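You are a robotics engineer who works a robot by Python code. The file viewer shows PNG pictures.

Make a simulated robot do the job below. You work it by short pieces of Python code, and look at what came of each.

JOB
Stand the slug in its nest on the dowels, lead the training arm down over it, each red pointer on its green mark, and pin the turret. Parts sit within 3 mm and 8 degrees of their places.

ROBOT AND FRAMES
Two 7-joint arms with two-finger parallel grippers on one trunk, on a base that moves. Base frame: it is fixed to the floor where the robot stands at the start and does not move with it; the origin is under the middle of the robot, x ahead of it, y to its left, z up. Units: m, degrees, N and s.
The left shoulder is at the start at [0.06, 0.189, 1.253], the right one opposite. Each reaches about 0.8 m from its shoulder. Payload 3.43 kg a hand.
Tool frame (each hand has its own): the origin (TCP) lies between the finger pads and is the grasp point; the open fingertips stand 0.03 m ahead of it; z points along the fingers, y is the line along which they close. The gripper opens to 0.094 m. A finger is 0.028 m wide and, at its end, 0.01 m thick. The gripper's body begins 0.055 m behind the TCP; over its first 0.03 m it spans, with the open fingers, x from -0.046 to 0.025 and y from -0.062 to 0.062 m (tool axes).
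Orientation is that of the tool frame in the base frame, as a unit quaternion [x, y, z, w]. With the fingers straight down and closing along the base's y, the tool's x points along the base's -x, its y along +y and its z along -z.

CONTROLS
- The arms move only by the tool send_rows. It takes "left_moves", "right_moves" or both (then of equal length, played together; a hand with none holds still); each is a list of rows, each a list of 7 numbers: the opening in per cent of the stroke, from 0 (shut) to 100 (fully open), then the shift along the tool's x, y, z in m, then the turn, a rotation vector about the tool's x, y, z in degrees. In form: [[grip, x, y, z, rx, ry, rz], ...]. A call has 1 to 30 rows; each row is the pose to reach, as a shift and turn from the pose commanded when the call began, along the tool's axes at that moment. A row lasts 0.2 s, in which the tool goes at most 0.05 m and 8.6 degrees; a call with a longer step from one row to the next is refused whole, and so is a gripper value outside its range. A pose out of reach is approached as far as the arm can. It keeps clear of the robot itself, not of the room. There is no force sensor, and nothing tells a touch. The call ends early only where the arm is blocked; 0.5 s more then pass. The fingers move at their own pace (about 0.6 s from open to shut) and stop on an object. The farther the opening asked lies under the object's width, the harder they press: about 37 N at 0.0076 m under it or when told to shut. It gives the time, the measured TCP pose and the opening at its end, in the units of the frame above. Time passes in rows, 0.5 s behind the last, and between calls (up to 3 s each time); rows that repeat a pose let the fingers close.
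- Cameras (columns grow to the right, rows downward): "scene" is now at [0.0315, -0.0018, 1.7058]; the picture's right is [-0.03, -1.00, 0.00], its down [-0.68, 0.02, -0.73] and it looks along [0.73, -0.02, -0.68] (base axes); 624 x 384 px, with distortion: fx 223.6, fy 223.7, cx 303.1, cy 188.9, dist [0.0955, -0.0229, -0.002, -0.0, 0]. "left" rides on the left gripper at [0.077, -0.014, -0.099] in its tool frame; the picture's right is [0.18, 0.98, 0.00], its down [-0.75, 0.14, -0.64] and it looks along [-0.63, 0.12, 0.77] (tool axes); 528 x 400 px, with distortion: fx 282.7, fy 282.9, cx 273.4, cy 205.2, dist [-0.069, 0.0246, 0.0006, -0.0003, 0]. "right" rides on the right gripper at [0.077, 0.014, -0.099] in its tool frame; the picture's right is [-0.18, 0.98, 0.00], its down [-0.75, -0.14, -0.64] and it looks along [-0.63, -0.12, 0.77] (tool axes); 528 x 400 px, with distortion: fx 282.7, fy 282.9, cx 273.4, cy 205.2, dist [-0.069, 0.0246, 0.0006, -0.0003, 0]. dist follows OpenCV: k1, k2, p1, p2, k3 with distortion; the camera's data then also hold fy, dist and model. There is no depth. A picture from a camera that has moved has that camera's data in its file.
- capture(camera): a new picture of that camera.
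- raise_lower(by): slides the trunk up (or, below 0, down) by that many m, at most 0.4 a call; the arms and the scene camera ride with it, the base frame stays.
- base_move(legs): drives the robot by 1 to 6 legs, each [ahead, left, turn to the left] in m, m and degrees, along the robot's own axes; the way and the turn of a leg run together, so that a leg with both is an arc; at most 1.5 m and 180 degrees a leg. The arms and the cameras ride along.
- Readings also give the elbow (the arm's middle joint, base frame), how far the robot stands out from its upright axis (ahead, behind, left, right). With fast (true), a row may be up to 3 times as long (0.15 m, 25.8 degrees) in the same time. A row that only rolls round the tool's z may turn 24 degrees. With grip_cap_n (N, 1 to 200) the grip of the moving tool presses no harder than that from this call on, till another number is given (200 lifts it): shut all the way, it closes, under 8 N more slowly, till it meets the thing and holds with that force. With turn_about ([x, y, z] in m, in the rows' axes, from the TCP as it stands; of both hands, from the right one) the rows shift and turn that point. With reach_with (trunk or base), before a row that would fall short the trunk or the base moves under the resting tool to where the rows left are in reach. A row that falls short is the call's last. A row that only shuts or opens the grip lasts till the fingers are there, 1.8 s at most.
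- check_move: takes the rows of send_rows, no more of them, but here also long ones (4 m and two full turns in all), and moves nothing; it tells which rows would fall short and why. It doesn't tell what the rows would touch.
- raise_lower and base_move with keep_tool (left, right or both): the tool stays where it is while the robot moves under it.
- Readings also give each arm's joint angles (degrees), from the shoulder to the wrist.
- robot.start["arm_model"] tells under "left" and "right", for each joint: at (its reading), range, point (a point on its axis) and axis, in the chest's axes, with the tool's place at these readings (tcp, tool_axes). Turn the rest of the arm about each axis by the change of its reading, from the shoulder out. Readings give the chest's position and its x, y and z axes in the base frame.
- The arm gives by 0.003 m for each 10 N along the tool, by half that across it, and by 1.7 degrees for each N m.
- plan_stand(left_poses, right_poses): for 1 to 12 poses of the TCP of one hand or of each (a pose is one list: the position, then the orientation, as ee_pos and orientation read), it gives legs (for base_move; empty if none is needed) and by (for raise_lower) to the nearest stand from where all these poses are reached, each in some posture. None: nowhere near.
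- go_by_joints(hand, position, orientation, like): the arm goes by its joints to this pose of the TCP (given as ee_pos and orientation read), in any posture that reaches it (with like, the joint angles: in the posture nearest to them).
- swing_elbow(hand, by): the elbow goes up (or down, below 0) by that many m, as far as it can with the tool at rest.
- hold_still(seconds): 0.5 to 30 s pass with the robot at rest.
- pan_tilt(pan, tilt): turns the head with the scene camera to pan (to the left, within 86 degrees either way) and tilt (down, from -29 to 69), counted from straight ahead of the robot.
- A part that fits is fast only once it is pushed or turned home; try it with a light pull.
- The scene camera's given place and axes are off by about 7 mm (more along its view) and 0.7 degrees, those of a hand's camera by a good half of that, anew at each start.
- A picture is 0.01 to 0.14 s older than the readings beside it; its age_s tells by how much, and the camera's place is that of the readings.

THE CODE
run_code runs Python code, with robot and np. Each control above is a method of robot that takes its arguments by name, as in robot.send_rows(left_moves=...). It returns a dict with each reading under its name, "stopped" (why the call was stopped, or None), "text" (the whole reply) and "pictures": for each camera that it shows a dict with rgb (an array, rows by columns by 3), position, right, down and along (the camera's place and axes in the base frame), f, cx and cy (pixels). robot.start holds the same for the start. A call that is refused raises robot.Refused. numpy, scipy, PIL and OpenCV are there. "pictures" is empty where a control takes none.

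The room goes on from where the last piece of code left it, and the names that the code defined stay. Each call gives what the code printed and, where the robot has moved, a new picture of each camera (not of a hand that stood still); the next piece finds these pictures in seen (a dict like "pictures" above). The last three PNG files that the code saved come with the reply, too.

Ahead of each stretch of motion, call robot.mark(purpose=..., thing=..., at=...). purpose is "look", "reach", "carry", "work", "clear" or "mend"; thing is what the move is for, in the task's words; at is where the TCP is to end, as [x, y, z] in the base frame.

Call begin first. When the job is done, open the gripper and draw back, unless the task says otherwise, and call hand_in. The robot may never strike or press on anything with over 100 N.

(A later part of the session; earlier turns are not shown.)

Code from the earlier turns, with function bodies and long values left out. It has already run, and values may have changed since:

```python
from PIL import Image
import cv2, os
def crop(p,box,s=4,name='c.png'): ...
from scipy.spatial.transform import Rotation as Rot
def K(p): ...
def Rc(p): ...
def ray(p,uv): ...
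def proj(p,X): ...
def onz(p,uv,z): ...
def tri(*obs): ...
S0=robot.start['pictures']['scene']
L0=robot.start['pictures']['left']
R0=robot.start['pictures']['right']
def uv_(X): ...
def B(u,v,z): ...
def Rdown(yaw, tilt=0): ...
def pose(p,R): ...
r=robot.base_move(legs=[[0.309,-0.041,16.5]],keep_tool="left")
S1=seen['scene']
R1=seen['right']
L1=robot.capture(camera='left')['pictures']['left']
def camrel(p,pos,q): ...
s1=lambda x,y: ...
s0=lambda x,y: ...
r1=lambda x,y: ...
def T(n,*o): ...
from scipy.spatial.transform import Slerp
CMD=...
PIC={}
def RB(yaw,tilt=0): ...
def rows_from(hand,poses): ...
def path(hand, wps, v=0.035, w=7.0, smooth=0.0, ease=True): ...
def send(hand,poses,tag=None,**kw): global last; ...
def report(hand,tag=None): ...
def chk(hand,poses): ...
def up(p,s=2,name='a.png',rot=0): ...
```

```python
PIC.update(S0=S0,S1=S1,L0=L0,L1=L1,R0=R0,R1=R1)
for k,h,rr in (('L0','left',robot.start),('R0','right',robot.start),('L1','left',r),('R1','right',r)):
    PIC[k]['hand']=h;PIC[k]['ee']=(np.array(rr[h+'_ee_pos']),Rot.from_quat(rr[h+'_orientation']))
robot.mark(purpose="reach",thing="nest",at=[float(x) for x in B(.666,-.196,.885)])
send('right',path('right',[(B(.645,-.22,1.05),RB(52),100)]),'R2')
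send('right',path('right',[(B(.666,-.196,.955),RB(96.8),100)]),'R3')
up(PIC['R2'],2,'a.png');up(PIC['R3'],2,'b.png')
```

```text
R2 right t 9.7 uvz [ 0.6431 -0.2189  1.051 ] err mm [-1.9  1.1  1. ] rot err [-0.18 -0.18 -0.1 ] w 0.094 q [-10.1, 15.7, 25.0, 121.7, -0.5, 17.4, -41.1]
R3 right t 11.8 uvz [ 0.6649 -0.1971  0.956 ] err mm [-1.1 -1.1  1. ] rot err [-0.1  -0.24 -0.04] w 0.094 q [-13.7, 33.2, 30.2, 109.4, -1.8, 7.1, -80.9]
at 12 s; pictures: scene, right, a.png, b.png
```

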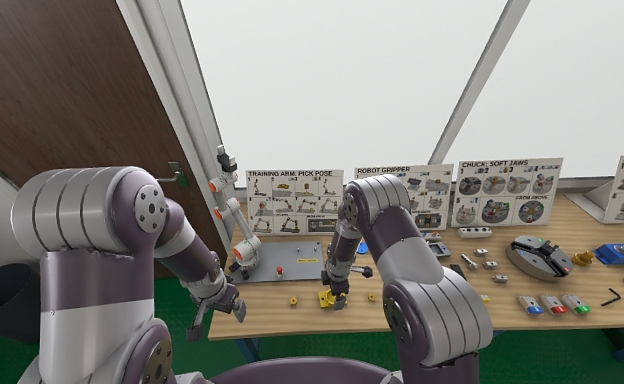

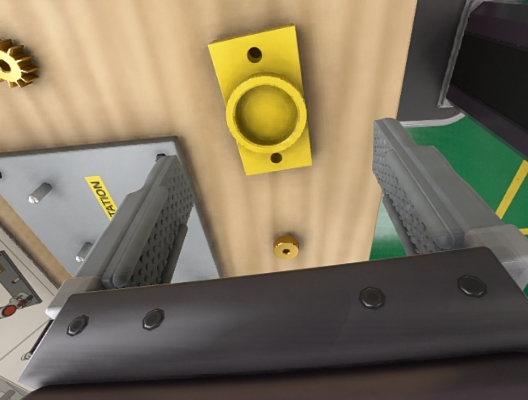

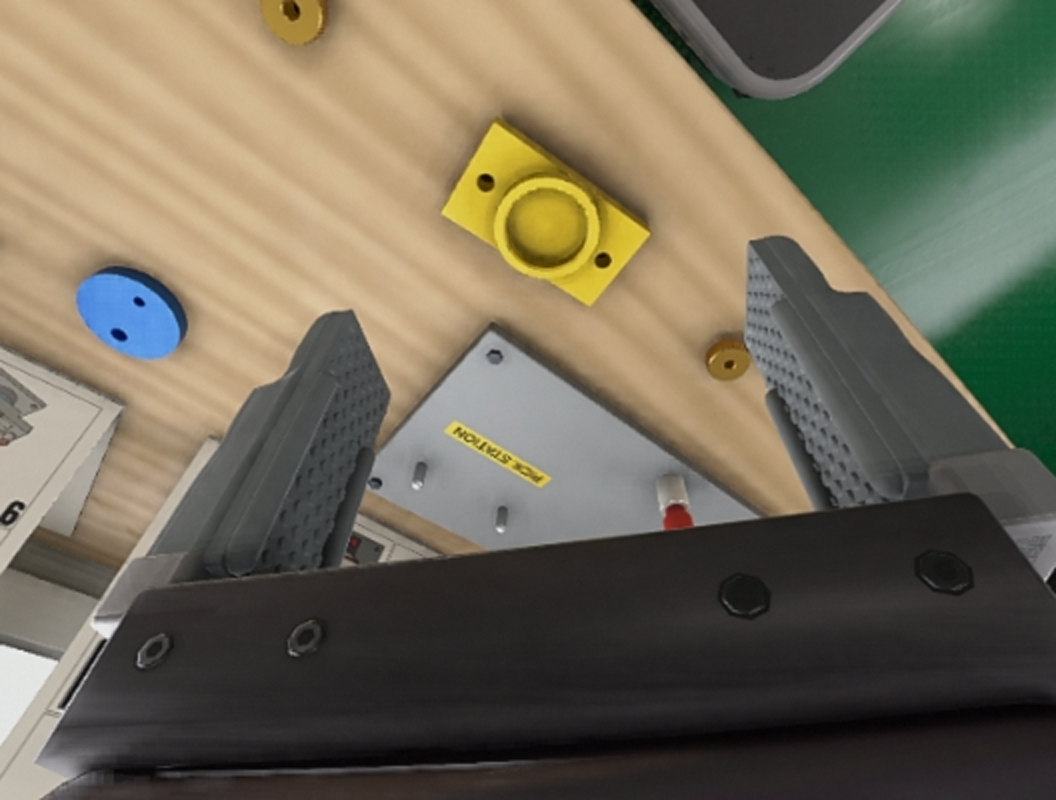

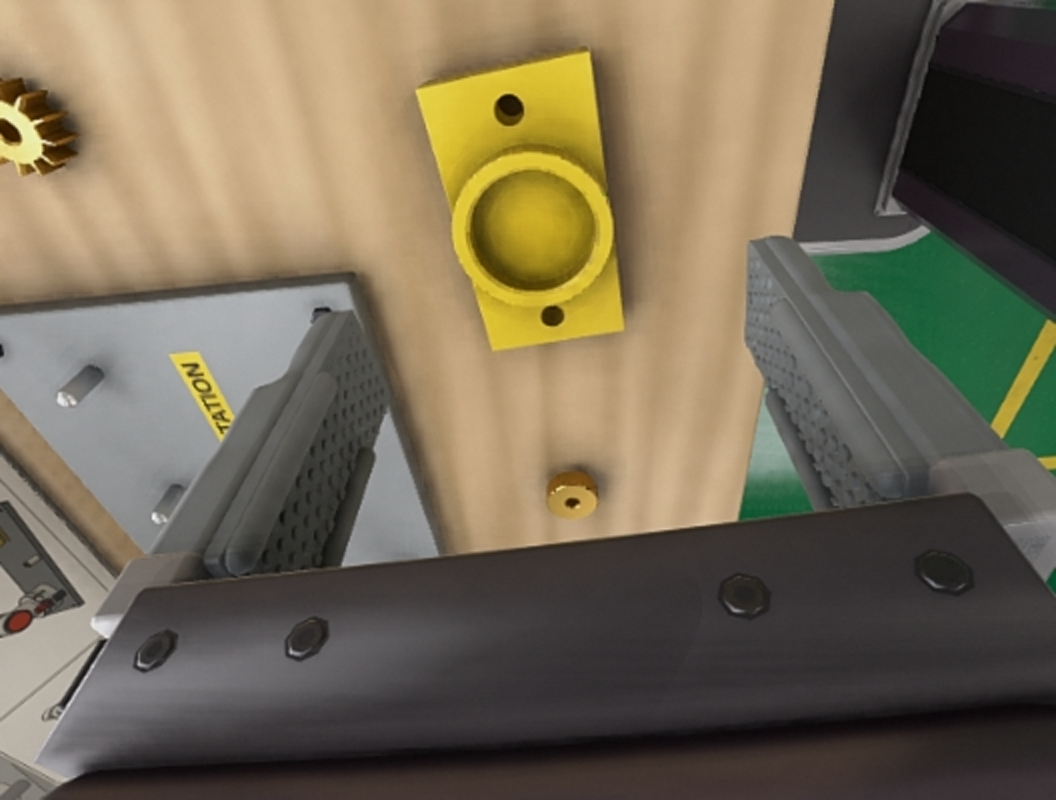

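```python
def h2(x,y,s=2,x0=0,y0=0): return (x0+(x+.5)/s-.5,y0+(y+.5)/s-.5)
def patches(items,name='a.png',half=10,s=9,cols=7):
    tiles=[]
    for lab,p,uv in items:
        n=2*half*s
        M=np.array([[1/s,0,uv[0]-(n/2-.5)/s],[0,1/s,uv[1]-(n/2-.5)/s]])
        t=cv2.warpAffine(p['rgb'],M,(n,n),flags=cv2.INTER_CUBIC|cv2.WARP_INVERSE_MAP)
        c=n//2
        for a,b in (((c-14,c),(c-4,c)),((c+4,c),(c+14,c)),((c,c-14),(c,c-4)),((c,c+4),(c,c+14))): cv2.line(t,a,b,(255,0,255),1)
        cv2.putText(t,lab,(3,13),cv2.FONT_HERSHEY_SIMPLEX,.45,(0,0,255),1,cv2.LINE_AA)
        t[0]=255;t[:,0]=255;tiles.append(t)
    while len(tiles)%cols: tiles.append(np.zeros_like(tiles[0]))
    Image.fromarray(np.vstack([np.hstack(tiles[i:i+cols]) for i in range(0,len(tiles),cols)])).save(name)
OBS={
 'R1':dict(hR=r1(567,163),hL=r1(724,117),cFR=r1(528,112),cFL=r1(742,50),cBL=r1(758,166),cBR=r1(560,221),ring=r1(647,146),wL=r1(968,69),wR=r1(342,197),gear=r1(595,438),b1=r1(428,493),b2=r1(436,532),sFR=r1(721,293),sBR=r1(733,503),dR=r1(765,473),pFR=r1(691,268)),
 'R2':dict(hR=h2(485,182),hL=h2(603,260),cFR=h2(496,121),cFL=h2(650,236),cBL=h2(592,306),cBR=h2(442,212),ring=h2(546,228),wL=h2(729,364),wR=h2(291,10),b1=h2(139,301),b2=h2(118,334),sFR=h2(494,357),sBR=h2(375,484),dR=h2(417,484),dL=h2(501,528),pFR=h2(492,328)),
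 'R3':dict(hR=h2(509,109),hL=h2(552,316),cFR=h2(589,51),cFL=h2(624,329),cBL=h2(493,351),cBR=h2(416,90),ring=h2(532,229),wL=h2(572,503),gear=h2(7,132),dR=h2(66,399),dL=h2(160,518),pFR=h2(349,280)),
}
def showobs(keys,name='a.png',**k): patches([(t+' '+n,PIC[t],uv) for t in keys for n,uv in OBS[t].items()],name,**k)
showobs(['R1','R2'],'a.png',cols=8);showobs(['R3'],'b.png',cols=6)
```

```text
at 12 s; pictures: a.png, b.png
```

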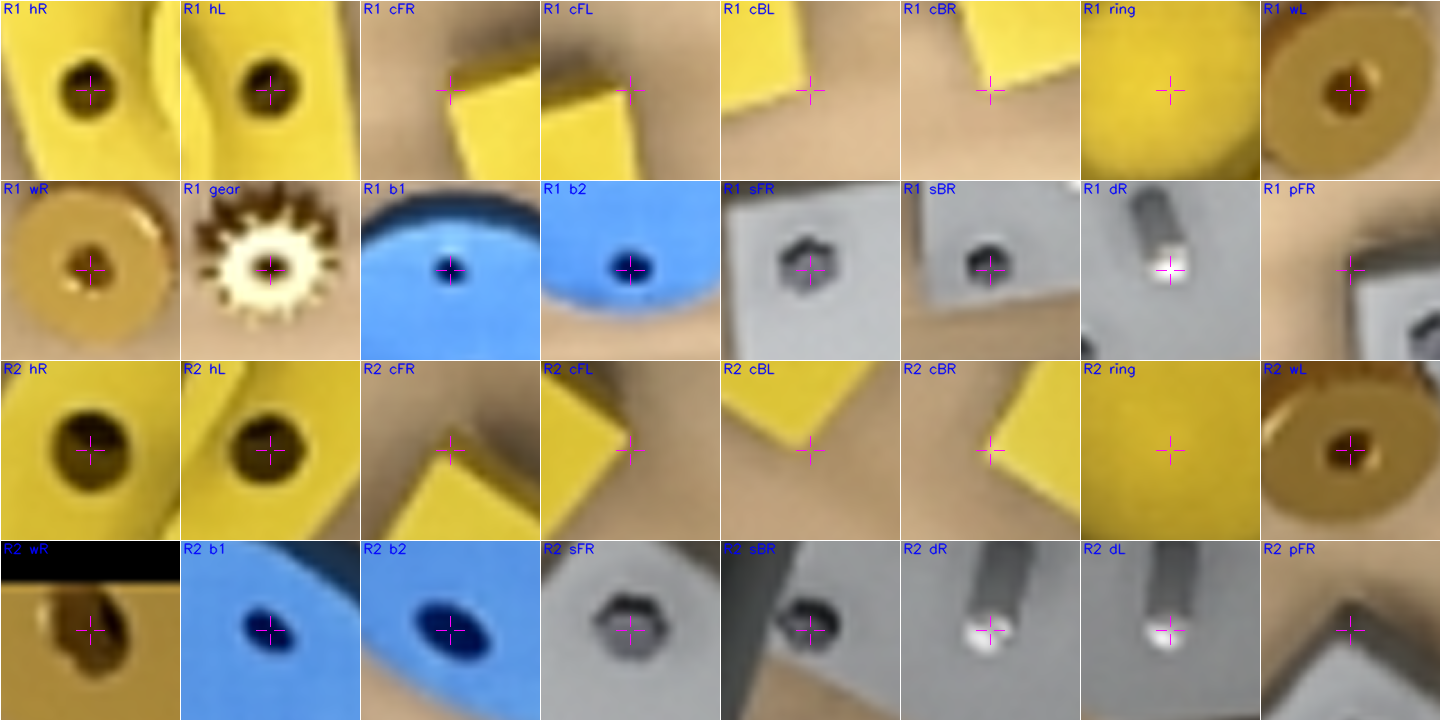

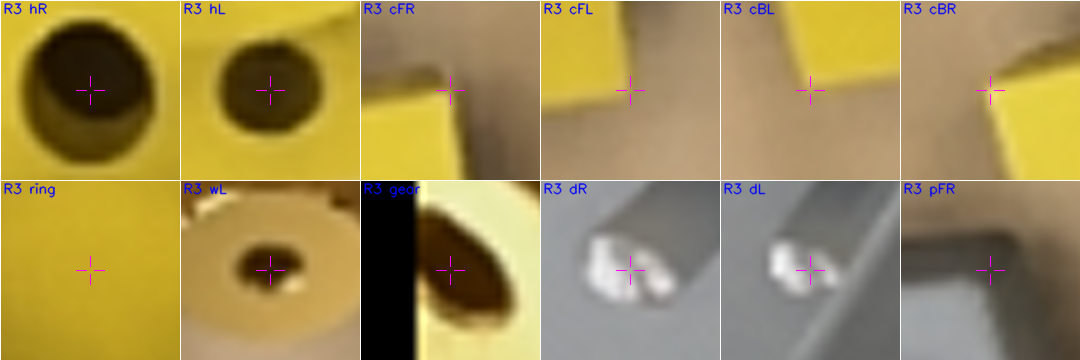

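```python
def adj(t,**d):
    for n,(a,b) in d.items(): OBS[t][n]=(OBS[t][n][0]+a/9,OBS[t][n][1]+b/9)
adj('R1',hR=(-2,0),hL=(-1,0),cFR=(-4,5),cFL=(-2,0),cBL=(-1,0),cBR=(0,3),wL=(0,0),wR=(-1,0),gear=(0,-2),sFR=(-2,-3),sBR=(-2,-4),dR=(-1,-5),pFR=(4,10))
adj('R2',hR=(1,1),hL=(-2,0),cFR=(-9,-2),cFL=(0,-8),cBL=(-10,3),cBR=(-2,3),b2=(2,0),sFR=(1,0),sBR=(-1,-5),dR=(-2,2),dL=(-2,2),pFR=(-3,6))
adj('R3',hR=(-1,2),hL=(0,-2),cFR=(0,-5),cFL=(1,8),cBL=(-2,1),cBR=(-5,-4),wL=(0,2),dR=(0,-2),dL=(-5,-3),pFR=(-8,4))
for t in ('R1','R2','R3'): OBS[t].pop('ring')
OBS['R2'].pop('wR');OBS['R3'].pop('gear');OBS['R1'].pop('wR');OBS['R1'].pop('gear')
from scipy.optimize import least_squares
MOUNT={'left':np.zeros(6),'right':np.zeros(6),'scene':np.zeros(6)};DP={}
def camof(t): return PIC[t].get('hand','scene')
def corr(p,m,d=np.zeros(6)):
    R=Rc(p);u_,_,vt=np.linalg.svd(R);R=u_@vt
    q=dict(p);q['position']=p['position']+R@m[:3]+d[:3]
    R2=Rot.from_rotvec(d[3:]).as_matrix()@R@Rot.from_rotvec(m[3:]).as_matrix()
    q['right'],q['down'],q['along']=R2.T;return q
def C(t): return corr(PIC[t],MOUNT[camof(t)],DP.get(t,np.zeros(6)))
PT={}
def BA(keys,sig=0.3,sp=0.0006,sr=0.1,extra=None,verbose=True):
    names=sorted({n for t in keys for n in OBS[t] if sum(n in OBS[k] for k in keys)>=2})
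    X0=[PT[n] if n in PT else tri(*[(C(t),OBS[t][n]) for t in keys if n in OBS[t]])[0] for n in names]
    cams=sorted({camof(t) for t in keys})
    x0=np.concatenate([MOUNT[c] for c in cams]+[DP.get(t,np.zeros(6)) for t in keys]+X0)
    nc,nk=len(cams),len(keys)
    def unpack(x): return dict(zip(cams,x[:6*nc].reshape(-1,6))),dict(zip(keys,x[6*nc:6*(nc+nk)].reshape(-1,6))),dict(zip(names,x[6*(nc+nk):].reshape(-1,3)))
    def res(x,show=False):
        M,D,P=unpack(x);out=[]
        for t in keys:
            q=corr(PIC[t],M[camof(t)],D[t]);ns=[n for n in OBS[t] if n in P]
            if ns:
                e=proj(q,[P[n] for n in ns])-np.array([OBS[t][n] for n in ns]);out.append(e.ravel()/sig)
                if show: print(t,'rms %.2f'%np.sqrt((e**2).mean()),[(n,np.round(a,1).tolist()) for n,a in zip(ns,e) if np.abs(a).max()>.7],'dp',np.round(D[t][:3]*1000,1),np.round(np.degrees(D[t][3:]),2))
            out+= [D[t][:3]/sp,np.degrees(D[t][3:])/sr]
        for c in cams:
            k=1.8 if c=='scene' else 1
            out+=[M[c][:3]/(0.003*k),np.degrees(M[c][3:])/(0.3*k)]
        if extra: out.append(np.array(extra(P,M)))
        return np.concatenate(out)
    s=least_squares(res,x0,x_scale=0.001,loss='soft_l1',f_scale=2)
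    M,D,P=unpack(s.x);MOUNT.update(M);DP.update(D);PT.update(P)
    cov=np.linalg.inv(s.jac.T@s.jac);sd=np.sqrt(np.diag(cov))
    if verbose:
        res(s.x,True)
        for i,c in enumerate(cams): print(c,np.round(M[c][:3]*1000,1),np.round(np.degrees(M[c][3:]),2),'sd',np.round(sd[6*i:6*i+3]*1000,1),np.round(np.degrees(sd[6*i+3:6*i+6]),2))
        for i,n in enumerate(names): print(n,uv_(P[n]),np.round(sd[6*(nc+nk)+3*i:][:3]*1000,1))
BA(['R1','R2','R3'])
for t in ('R0','R1','R2','R3'):
    p=PIC[t];print(t,camrel(p,p['ee'][0],p['ee'][1].as_quat()), camrel(p,p['cmd'][0],p['cmd'][1].as_quat()) if 'cmd' in p else '')
p=PIC['R3'];e,Re=p['ee']
tips=[e+Re.apply([x,y,.03]) for y in(-.047,.047) for x in (.014,-.014)]
patches([('nom',p,q) for q in proj(p,tips)]+[('cal',p,q) for q in proj(C('R3'),tips)],'a.png',half=20,s=7,cols=4)
```

```text
R1 rms 0.13 [] dp [ 0.2 -0.2 -0.1] [-0.02 -0.03 -0.02]
R2 rms 0.15 [] dp [-0.4  0.1  0.4] [ 0.03  0.09 -0.03]
R3 rms 0.10 [] dp [ 0.1  0.1 -0.2] [-0.02 -0.07  0.04]
right [-1.1  4.8  3.6] [ 0.3  -0.03  0.06] sd [1.3 2.8 3.2] [0.2  0.25 0.27]
b1 [ 0.8588 -0.3459  0.8687] [8.7 1.8 9.9]
b2 [ 0.8938 -0.3498  0.8659] [9.2 1.9 9.6]
cBL [ 0.6915 -0.1491  0.8714] [1.1 1.2 4.6]
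cBR [ 0.7033 -0.2419  0.8686] [1.4 1.1 5.2]
cFL [ 0.6403 -0.1551  0.8715] [0.9 1.  4.5]
cFR [ 0.6512 -0.2485  0.869 ] [1.  0.9 4.7]
dL [ 0.8588 -0.079   0.889 ] [2.9 3.5 5.1]
dR [ 0.8604 -0.1503  0.8884] [2.7 2.2 4.8]
hL [ 0.6672 -0.1632  0.8708] [0.9 1.1 4.6]
hR [ 0.6757 -0.2346  0.8704] [1.1 1.  4.9]
pFR [ 0.7422 -0.1804  0.8663] [1.5 1.5 4.9]
sBR [ 0.8968 -0.1662  0.8714] [4.6 3.1 6.3]
sFR [ 0.7533 -0.1684  0.8714] [2.1 1.9 5.5]
wL [ 0.6638 -0.0586  0.8715] [1.1 1.6 4.5]
R0 (array([ 0.0794,  0.0139, -0.1009]), array([-28.9319, -34.9914,  96.1188])) 
R1 (array([ 0.0788,  0.0156, -0.0997]), array([-28.92  , -34.9141,  96.0327])) 
R2 (array([ 0.0784,  0.0124, -0.0991]), array([-28.9996, -34.8434,  95.9981])) (array([ 0.0786,  0.0152, -0.1001]), array([-28.7638, -35.0595,  96.0042]))
R3 (array([ 0.0778,  0.0143, -0.1004]), array([-29.0154, -34.8364,  96.1139])) (array([ 0.0785,  0.016 , -0.1015]), array([-28.7347, -34.938 ,  96.0925]))
at 12 s; pictures: a.png
```

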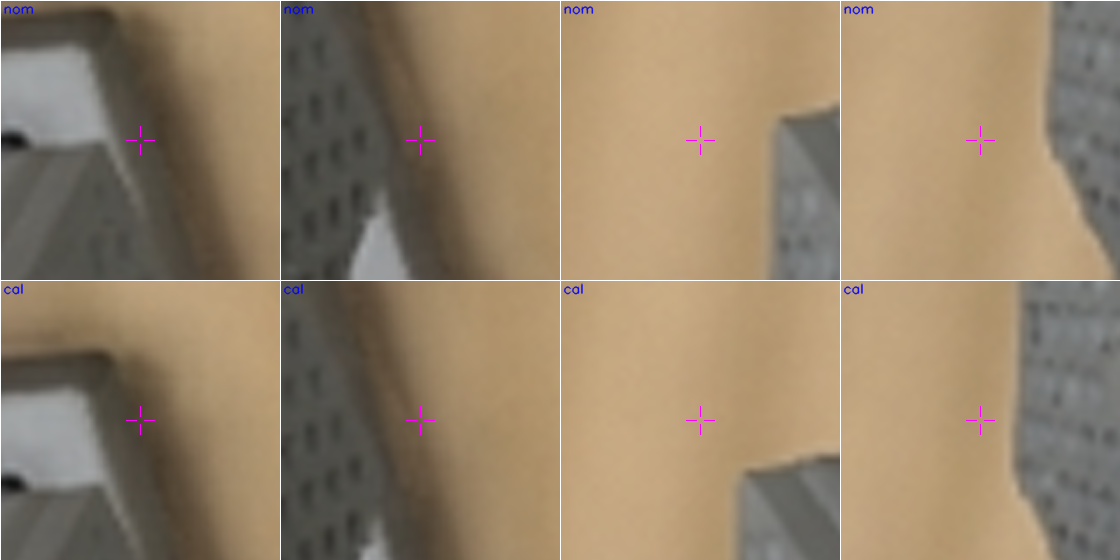

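```python
send('right',path('right',[(B(.672,-.199,.918),RB(96.8),74)])+[(B(.672,-.199,.918),RB(96.8),74)],'R4')
up(PIC['R4'],2,'a.png')
c=C('R4')
OBS['R4']={n:tuple(proj(c,PT[n])[0]) for n in ('hR','hL','cFR','cFL','cBL','cBR','pFR','dR')}
showobs(['R4'],'b.png',cols=4)
```

```text
R4 right t 12.9 uvz [ 0.6712 -0.198   0.9193] err mm [-0.8  1.   1.3] rot err [-0.4   0.12 -0.04] w 0.07 q [-13.2, 40.1, 31.5, 104.0, -2.9, 4.6, -80.4]
at 13 s; pictures: scene, right, a.png, b.png
```

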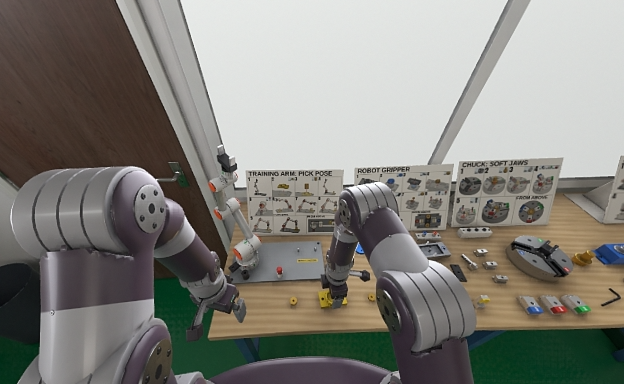

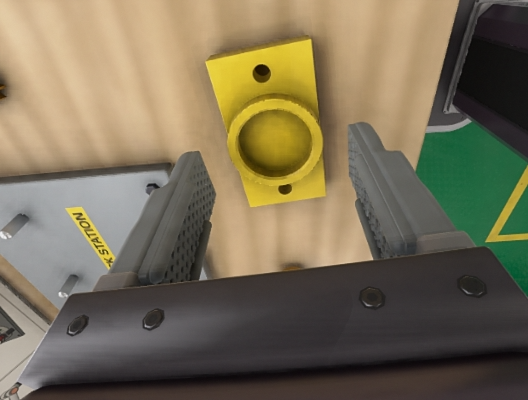

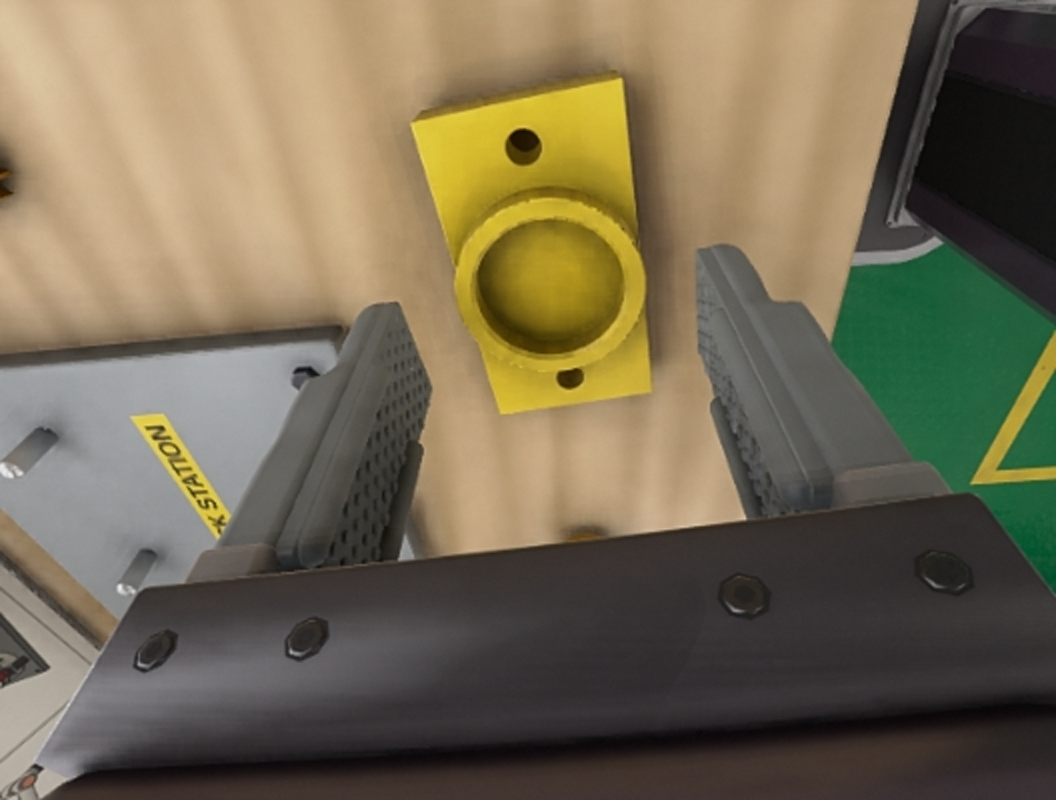

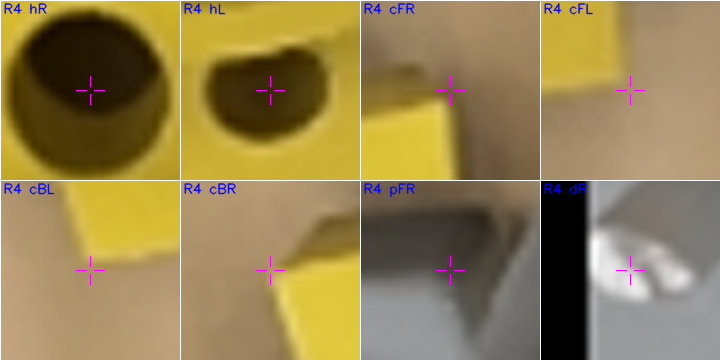

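```python
adj('R4',hR=(-2,3),hL=(-3,-3),cFR=(-6,6),cFL=(-6,-6),cBL=(-1,-5),cBR=(0,0),pFR=(5,8),dR=(5,-4))
def flat(P,M):
    zs=[P[n][2] for n in ('hR','hL','cFR','cFL','cBL','cBR')]
    return [(z-np.mean(zs))/0.0002 for z in zs]+[(P['dL'][2]-P['dR'][2])/0.0002]
BA(['R1','R2','R3','R4'],extra=flat)
F3=[(176,155.3),(194.5,196.5),(374.7,120.7),(372.7,169)];F4=[(199.2,151.3),(215.7,193.5),(348,124.8),(348.7,172)]
patches([('3',PIC['R3'],q) for q in F3]+[('4',PIC['R4'],q) for q in F4],'a.png',half=12,s=10,cols=4)
def toolcam(t):
    # calibrated camera expressed in the tool frame
    p=PIC[t];h=p['hand'];ks=[k for k in PIC if PIC[k].get('hand')==h]
    pos=np.mean([PIC[k]['ee'][1].inv().apply(PIC[k]['position']-PIC[k]['ee'][0]) for k in ks],0)
    R=Rot.concatenate([PIC[k]['ee'][1].inv()*Rot.from_matrix(Rc(PIC[k])) for k in ks]).mean().as_matrix()
    q=dict(p);q['position']=pos;q['right'],q['down'],q['along']=R.T
    return corr(q,MOUNT[h])
tc=toolcam('R4');print(tc['position'])
for i,(a,b) in enumerate(zip(F3,F4)):
    q=dict(tc);q['position']=tc['position']+np.array([0,-.012 if i<2 else .012,0])
    print(tri((tc,a),(q,b)))
c=C('R4')
# nest bottom corner / thickness
for n,uv in (('cBR bottom',h2(422,111)),('cFR bottom',h2(616,70))):
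    o,d=ray(c,uv);X=PT[n[:3]];t=((X-o)[:2]@d[:2])/(d[:2]@d[:2]);print(n,uv_(o+t*d),uv_(X))
```

```text
R1 rms 0.14 [] dp [ 0.2 -0.2 -0. ] [-0.03 -0.04  0.  ]
R2 rms 0.18 [] dp [-0.3  0.1  0.3] [0.02 0.08 0.01]
R3 rms 0.19 [] dp [ 0.1  0.3 -0.7] [-0.02 -0.08  0.02]
R4 rms 0.13 [] dp [-0.  -0.2  0.3] [-0.01  0.01 -0.03]
right [-0.5  5.1  3.9] [ 0.38 -0.1  -0.01] sd [1.1 2.8 3.2] [0.18 0.23 0.26]
b1 [ 0.8567 -0.345   0.8711] [8.1 1.7 9.2]
b2 [ 0.8914 -0.3488  0.8682] [8.5 1.9 8.9]
cBL [ 0.6913 -0.1488  0.8706] [0.9 1.  4.3]
cBR [ 0.7024 -0.2421  0.8706] [0.9 0.9 4.3]
cFL [ 0.6402 -0.1548  0.8706] [0.8 0.9 4.3]
cFR [ 0.6511 -0.2484  0.8705] [0.8 0.9 4.3]
dL [ 0.8588 -0.0785  0.8883] [2.1 2.3 4.5]
dR [ 0.86   -0.1502  0.8883] [2.  1.9 4.5]
hL [ 0.667  -0.1631  0.8706] [0.8 0.9 4.3]
hR [ 0.6755 -0.2344  0.8706] [0.8 0.9 4.3]
pFR [ 0.7409 -0.1809  0.8682] [1.1 1.3 4.5]
sBR [ 0.8957 -0.1662  0.872 ] [4.1 2.9 6. ]
sFR [ 0.7529 -0.1684  0.8716] [1.9 1.8 5.4]
wL [ 0.6637 -0.0584  0.8709] [1.1 1.4 4.4]
[ 0.0723  0.0125 -0.1001]
(array([ 0.0139, -0.0471,  0.0207]), array([0.0001, 0.0001]))
(array([-0.0114, -0.0468,  0.0199]), array([0.0001, 0.0001]))
(array([0.0142, 0.0478, 0.021 ]), array([0., 0.]))
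(array([-0.0111,  0.0474,  0.0201]), array([0.0001, 0.0001]))
cBR bottom [ 0.7021 -0.2417  0.8558] [ 0.7024 -0.2421  0.8706]
cFR bottom [ 0.6513 -0.2483  0.8594] [ 0.6511 -0.2484  0.8705]
at 13 s; pictures: a.png
```

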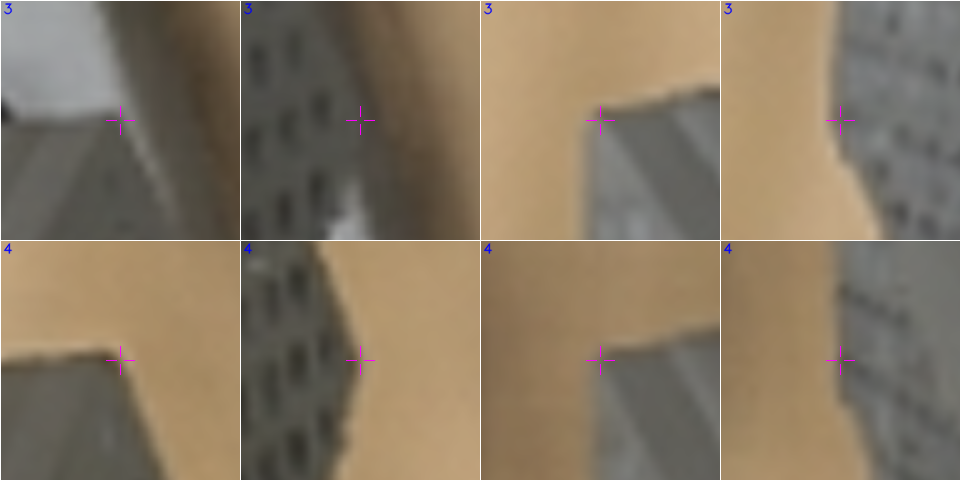

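```python
PIC['L1']['hand']='left'
tl=toolcam('L1');print(tl['position'])
FL=[(177.3,127.5),(178.5,174.5),(365.5,160.5),(349,200)]
for q,y in zip(FL,(-.047,-.047,.047,.047)):
    o,d=ray(tl,q);print(o+d*(y-o[1])/d[1])
patches([('L',L1,q) for q in FL],'a.png',half=12,s=10,cols=4)
OBS['L1']={n:tuple(proj(L1,PT[n])[0]) for n in ('hR','hL','cFL','cBL','cBR','b1')}
OBS['S1']={n:tuple(proj(S1,PT[n])[0]) for n in ('hR','hL','cFR','cFL','cBL','cBR','wL','sFR','sBR','dL','dR')}
OBS['R0']={n:tuple(proj(C('R0'),PT[n])[0]) for n in ('hR','cFR')}
showobs(['L1','S1','R0'],'b.png',cols=7)
```

```text
[ 0.0766 -0.0147 -0.0989]
[ 0.016  -0.047   0.0192]
[-0.0095 -0.047   0.0191]
[0.0104 0.047  0.0287]
[-0.0154  0.047   0.0272]
at 13 s; pictures: a.png, b.png
```

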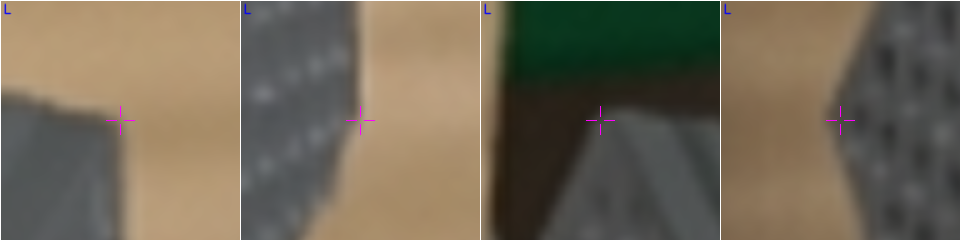

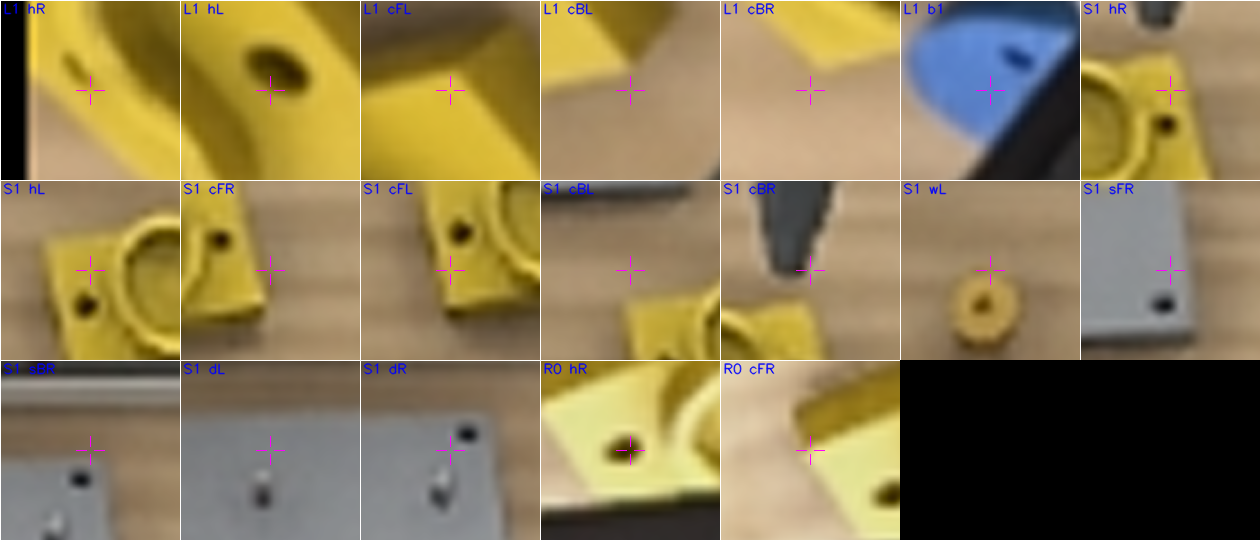

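```python
adj('L1',hL=(8,-20),cFL=(7,-22),cBL=(0,-23),cBR=(14,-18),b1=(28,-32));OBS['L1'].pop('hR')
adj('S1',hR=(-5,35),hL=(-4,35),cFR=(-5,32),cFL=(-3,38),cBL=(-6,35),cBR=(-3,33),wL=(-7,35),sFR=(-7,35),sBR=(-9,29),dL=(-8,27),dR=(-5,24))
adj('R0',hR=(-7,-1),cFR=(-10,-10))
BA(['R0','R1','R2','R3','R4','L1','S1'],extra=flat)
tc=toolcam('R4');print(tc['position'])
for i,(a,b) in enumerate(zip(F3,F4)):
    q=dict(tc);q['position']=tc['position']+np.array([0,-.012 if i<2 else .012,0])
    print(tri((tc,a),(q,b))[0])
```

```text
R0 rms 0.36 [] dp [0.1 0.1 0.1] [ 0.02 -0.05  0.02]
R1 rms 0.14 [] dp [ 0.2 -0.3 -0.1] [-0.06 -0.02  0.02]
R2 rms 0.19 [] dp [-0.3 -0.   0.2] [0.01 0.1  0.  ]
R3 rms 0.19 [] dp [ 0.1  0.3 -0.7] [-0.02 -0.09  0.01]
R4 rms 0.13 [] dp [-0.1 -0.1  0.3] [-0.02  0.02 -0.04]
L1 rms 0.21 [] dp [-0.1  0.1  0.1] [-0.   -0.02 -0.  ]
S1 rms 0.19 [] dp [0. 0. 0.] [-0.   -0.01 -0.  ]
left [ 3.4  0.1 -1.8] [-0.14 -0.06 -0.02] sd [2.2 2.  2.4] [0.25 0.23 0.23]
right [-1.   3.4  6.2] [ 0.38  0.09 -0.06] sd [0.9 2.1 2.4] [0.15 0.16 0.16]
scene [-0.4 -2.7  2.9] [ 0.44  0.13 -0.06] sd [4.5 4.8 3.8] [0.3  0.28 0.28]
b1 [ 0.8595 -0.3451  0.8648] [2.  1.4 3.7]
b2 [ 0.8939 -0.3486  0.8626] [7.6 1.4 7.8]
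cBL [ 0.6911 -0.1484  0.8675] [0.8 0.9 3.2]
cBR [ 0.7026 -0.2417  0.8673] [0.9 0.9 3.2]
cFL [ 0.64   -0.1545  0.8673] [0.7 0.8 3.2]
cFR [ 0.6511 -0.2482  0.8672] [0.8 0.8 3.2]
dL [ 0.8592 -0.0772  0.8844] [1.5 1.7 3.4]
dR [ 0.8606 -0.1491  0.8844] [1.5 1.5 3.4]
hL [ 0.6669 -0.1627  0.8673] [0.7 0.8 3.2]
hR [ 0.6755 -0.2341  0.8674] [0.8 0.8 3.2]
pFR [ 0.741  -0.1803  0.8647] [1.  1.1 3.4]
sBR [ 0.8971 -0.1648  0.8671] [2.7 2.  4.3]
sFR [ 0.7532 -0.1675  0.8675] [1.4 1.4 4. ]
wL [ 0.6633 -0.0579  0.8678] [0.8 1.2 3.3]
[ 0.0722  0.012  -0.0972]
[ 0.0136 -0.0473  0.0238]
[-0.0118 -0.0469  0.023 ]
[0.0141 0.0477 0.0237]
[-0.0111  0.0473  0.0228]
at 13 s; pictures: none, as the robot has not moved
```

```python
g=(B(.6724,-.1987,.8818),RB(96.8))
robot.mark(purpose="reach",thing="nest",at=[float(x) for x in g[0]])
send('right',path('right',[(*g,74)],v=0.015)+[(*g,74),(*g,44),(*g,44)],'R5')
up(PIC['R5'],2,'a.png')
```

```text
R5 right t 14.7 uvz [ 0.671  -0.1978  0.8827] err mm [-1.4  0.9  0.9] rot err [-0.24  0.1  -0.04] w 0.0516 q [-13.1, 45.7, 34.1, 98.5, -6.1, 1.9, -77.3]
at 15 s; pictures: scene, right, a.png
```

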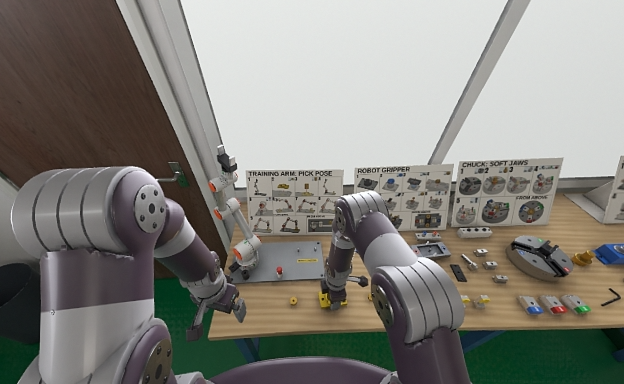

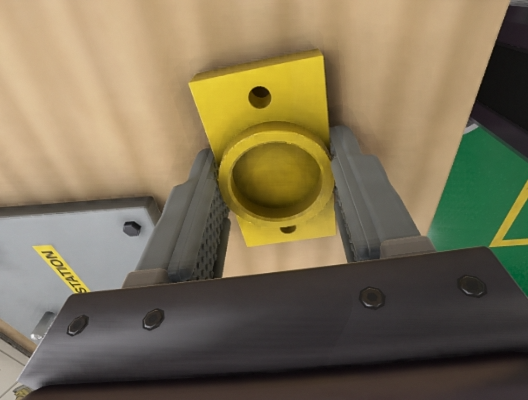

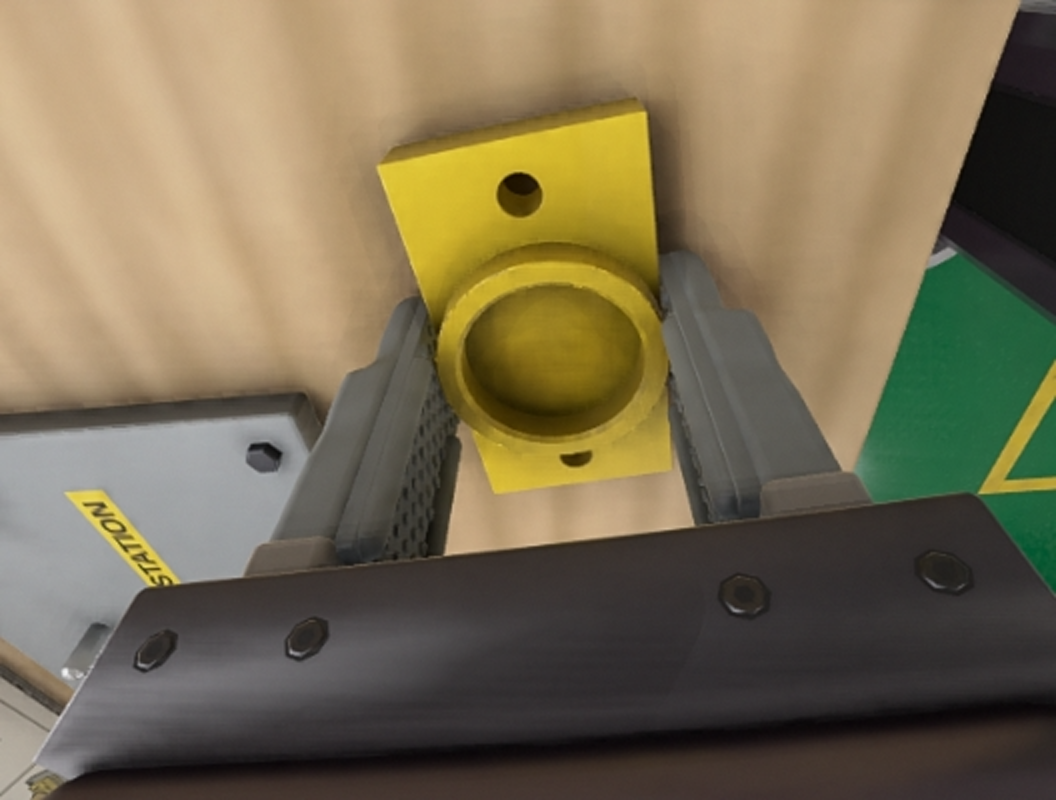

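```python
def cam_at(hand,p,R):
    t=[k for k in PIC if PIC[k].get('hand')==hand][-1];tc=toolcam(t);q=dict(tc)
    q['position']=p+R.apply(tc['position']);q['right'],q['down'],q['along']=(R.as_matrix()@Rc(tc)).T;return q
im=PIC['R5']['rgb'].copy()
for i,(u,v,z) in enumerate([(.79,-.12,.935),(.80,-.10,.935),(.81,-.09,.935),(.81,-.113,.96),(.78,-.10,.95)]):
    for q in proj(cam_at('right',B(u,v,z),RB(91)),[PT['dL'],PT['dR']]):
        cv2.circle(im,tuple(int(x) for x in q),4,(255,0,0),1);cv2.putText(im,str(i),(int(q[0])+4,int(q[1])),0,.4,(255,0,0))
up({'rgb':im},2,'a.png')
```

```text
at 15 s; pictures: a.png
```

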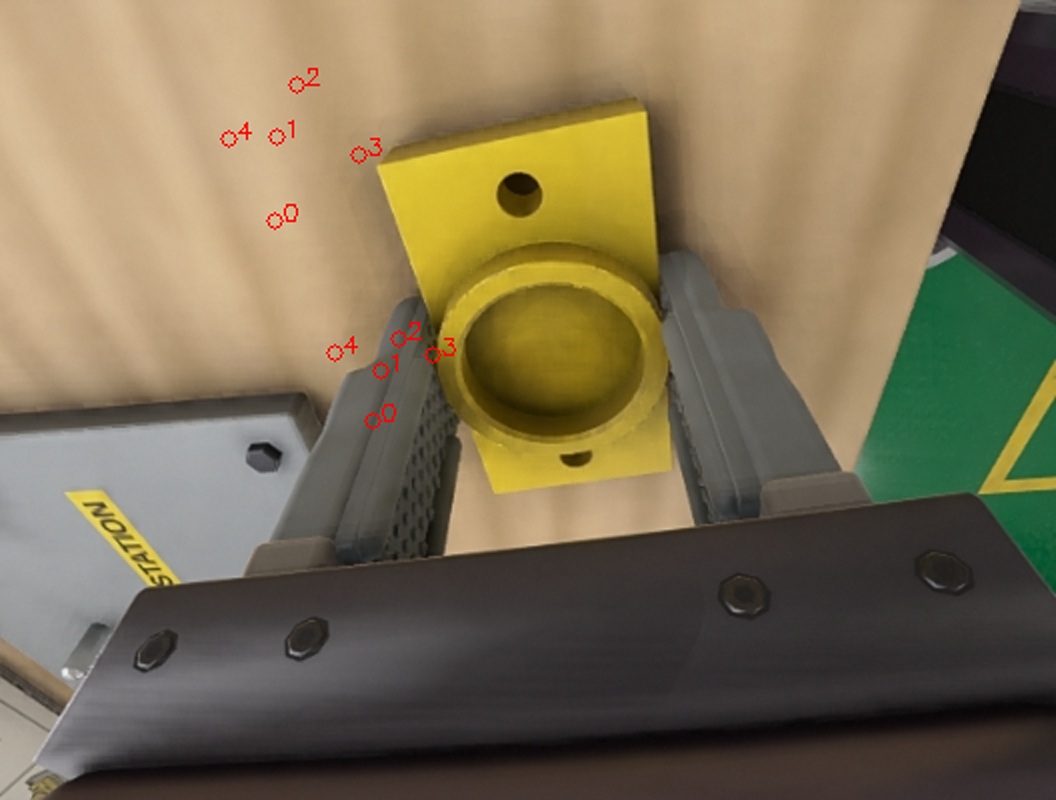

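```python
robot.mark(purpose="carry",thing="nest",at=[float(x) for x in B(.860,-.113,.892)])
send('right',path('right',[(B(.674,-.197,.93),RB(96.5),44),(B(.778,-.108,.952),RB(91),44)],v=0.03,smooth=0.8),'R6')
up(PIC['R6'],2,'a.png')
OBS['R6']={n:tuple(proj(C('R6'),PT[n])[0]) for n in ('dL','dR','sBR')}
showobs(['R6'],'b.png',cols=3,half=20)
```

```text
R6 right t 16.9 uvz [ 0.7767 -0.1078  0.9513] err mm [-1.3  0.2 -0.7] rot err [-0.34 -0.12  0.07] w 0.0411 q [-21.4, 50.9, 18.2, 81.8, -0.7, 29.0, -68.9]
at 17 s; pictures: scene, right, a.png, b.png
```

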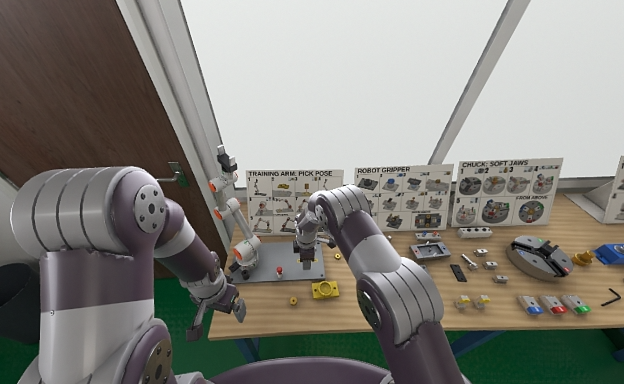

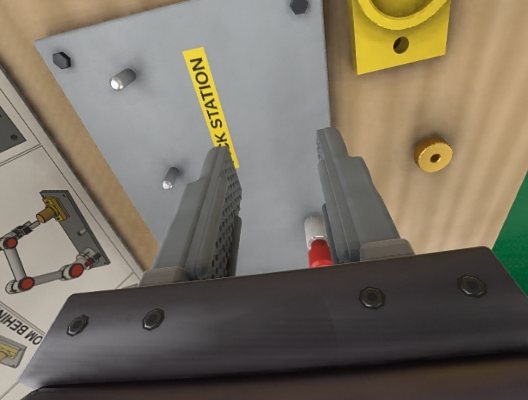

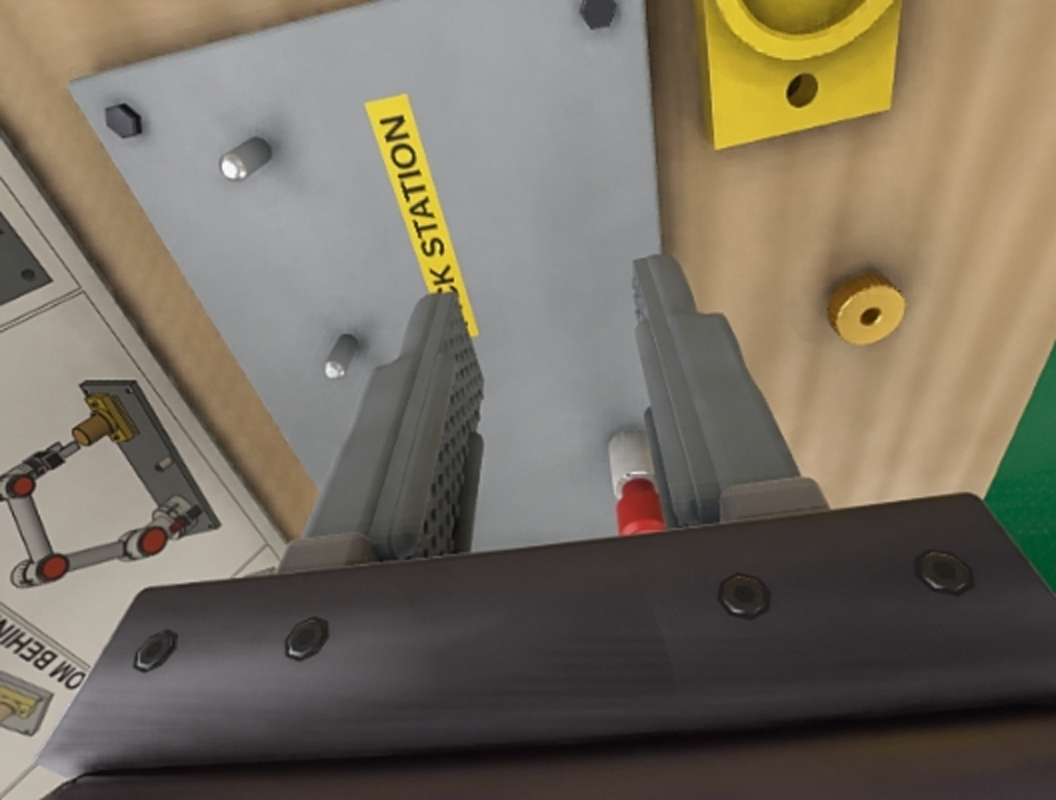

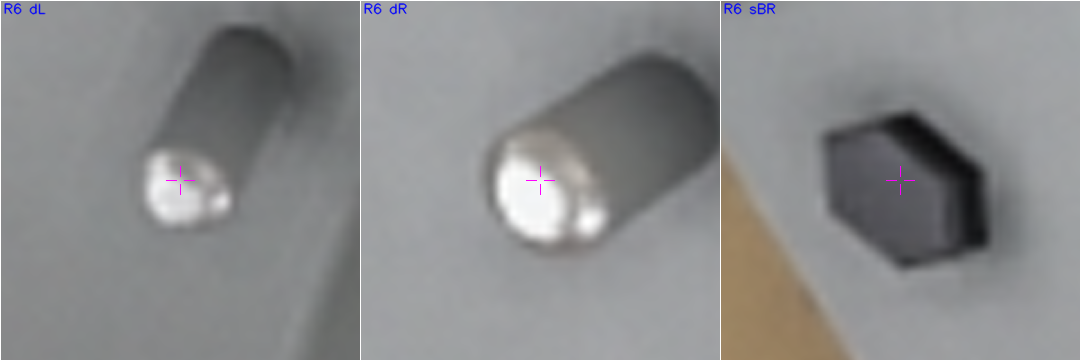

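```python
crop(PIC['R5'],(170,100,390,290),6,'a.png')
tc=toolcam('R5')
NM=np.array([[.047,-.026,0],[.047,.026,0],[-.047,.026,0],[-.047,-.026,0],[.036,0,0]])
px=np.array([h2(377,166),h2(647,110),h2(671,471),h2(496,494),h2(519,194)])
def fitnest(cam,px,M=NM,x0=np.array([0,0,.015,0,0,0])):
    f=lambda x:(proj(cam,Rot.from_rotvec(x[3:]).apply(M)+x[:3])-px).ravel()
    s=least_squares(f,x0);return s.x[:3],np.degrees(s.x[3:]),np.round(s.fun,1)
print(fitnest(tc,px))
for z in (.003,.005,.007):
    print(z,[onz(tc,q,z) for q in (h2(438,360),h2(669,352),h2(552,262),h2(556,446),h2(464,355),h2(644,350))])
c=C('R6')
for n,q in dict(hL=h2(801,90),cBL=h2(716,149),cFL=h2(892,108),wL=h2(871,316)).items(): print(n,uv_(onz(c,q,.8673)))
print(uv_(PT['wL']))
crop(PIC['R6s'],(280,250,360,315),10,'b.png')
crop(PIC['R6'],(0,170,130,380),6,'c.png')
```

```text
(array([-0.0003,  0.0005,  0.0153]), array([ 0.0213, -0.6483, -0.1903]), array([-0.1, -0.4, -0.5,  0.1,  0.9, -0.3, -0.9, -0.1,  0.5,  0.5]))
0.003 [array([ 0.0085, -0.0231,  0.003 ]), array([0.0015, 0.0259, 0.003 ]), array([0.0262, 0.005 , 0.003 ]), array([-0.021 , -0.0025,  0.003 ]), array([ 0.0087, -0.0172,  0.003 ]), array([0.003 , 0.0207, 0.003 ])]
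0.005 [array([ 0.0073, -0.0238,  0.005 ]), array([0.0001, 0.0262, 0.005 ]), array([0.0253, 0.0049, 0.005 ]), array([-0.0228, -0.0028,  0.005 ]), array([ 0.0075, -0.0178,  0.005 ]), array([0.0016, 0.0208, 0.005 ])]
0.007 [array([ 0.006 , -0.0245,  0.007 ]), array([-0.0013,  0.0264,  0.007 ]), array([0.0243, 0.0047, 0.007 ]), array([-0.0247, -0.0031,  0.007 ]), array([ 0.0062, -0.0184,  0.007 ]), array([0.0002, 0.021 , 0.007 ])]
hL [ 0.6961 -0.1383  0.8673]
cBL [ 0.7206 -0.1252  0.8673]
cFL [ 0.6684 -0.1295  0.8673]
wL [ 0.6617 -0.0569  0.8673]
[ 0.6633 -0.0579  0.8678]
Traceback (most recent call last):
  File "code19", line 15, in <module>
    crop(PIC['R6s'],(280,250,360,315),10,'b.png')
         ~~~^^^^^^^
KeyError: 'R6s'
at 17 s; pictures: a.png
```

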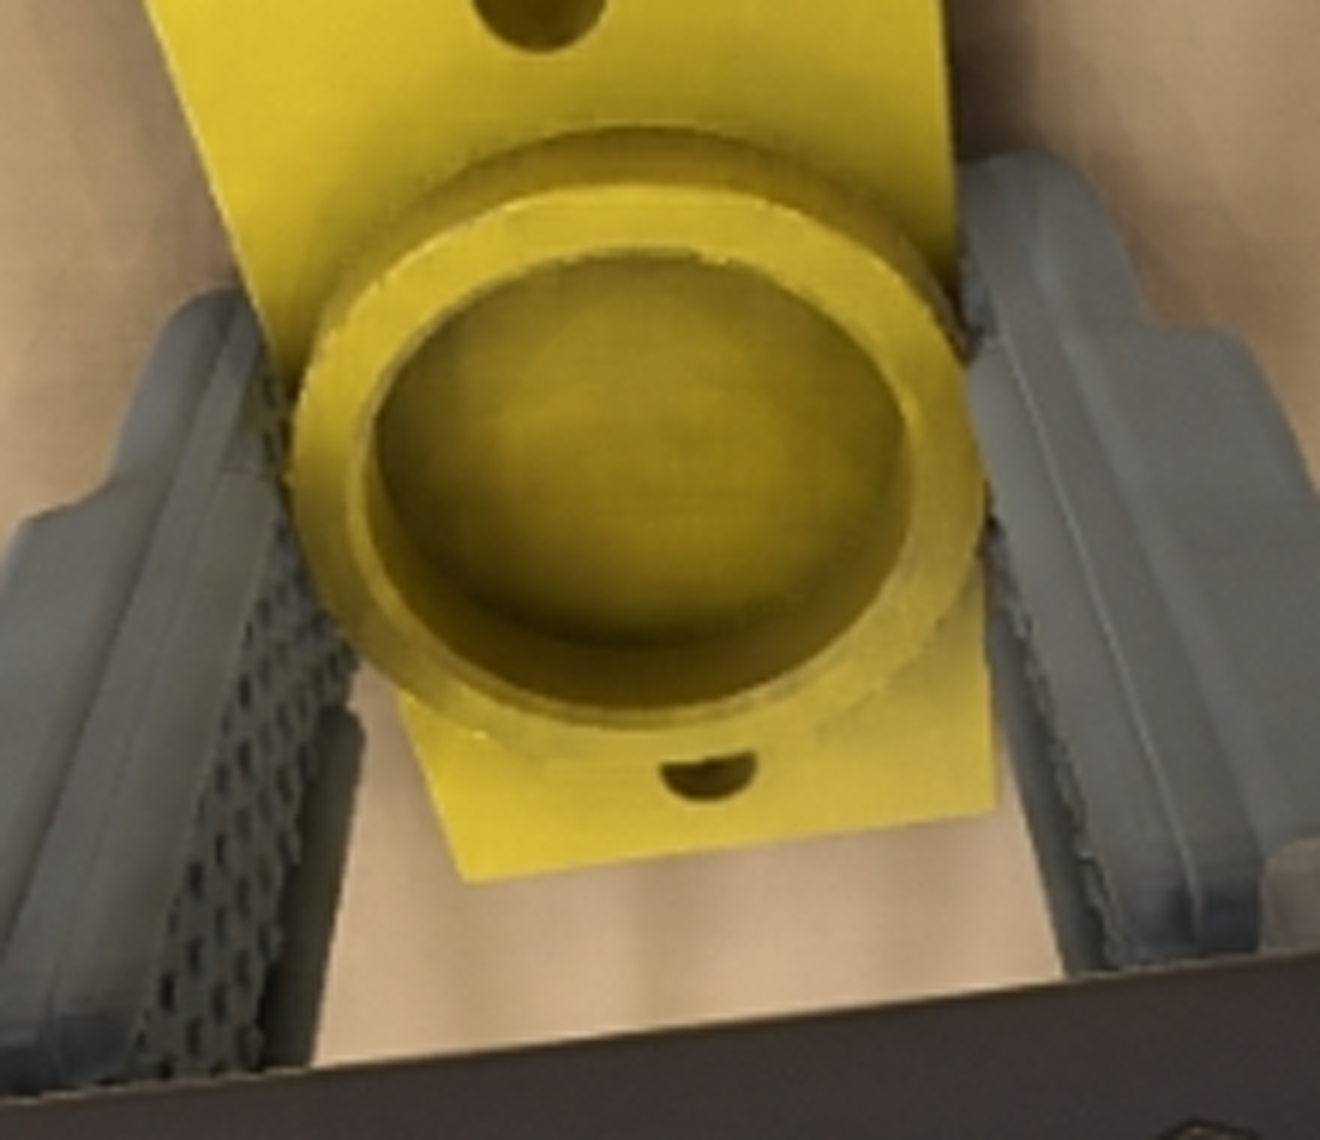

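```python
PIC['S6']=seen['scene'] if 'scene' in seen else None
adj('R6',dL=(-3,12),dR=(-9,10),sBR=(-11,18))
OBS['R6'].update(wL=h2(871,316),sFR=h2(599,13))
print(np.interp(.31,[0,1.6,6.2],[44,44,44]))
robot.mark(purpose="mend",thing="nest",at=[float(x) for x in B(.700,-.174,.880)])
send('right',path('right',[(B(.701,-.175,.916),RB(94.7),62)],v=0.03),'R7')
up(PIC['R7'],2,'a.png')
```

```text
44.0
R7 right t 18.9 uvz [ 0.6978 -0.1768  0.916 ] err mm [-3.2 -1.8 -0. ] rot err [-0.09 -0.07  0.15] w 0.058 q [-15.6, 43.4, 29.3, 97.6, -0.7, 9.6, -78.3]
at 19 s; pictures: scene, right, a.png
```

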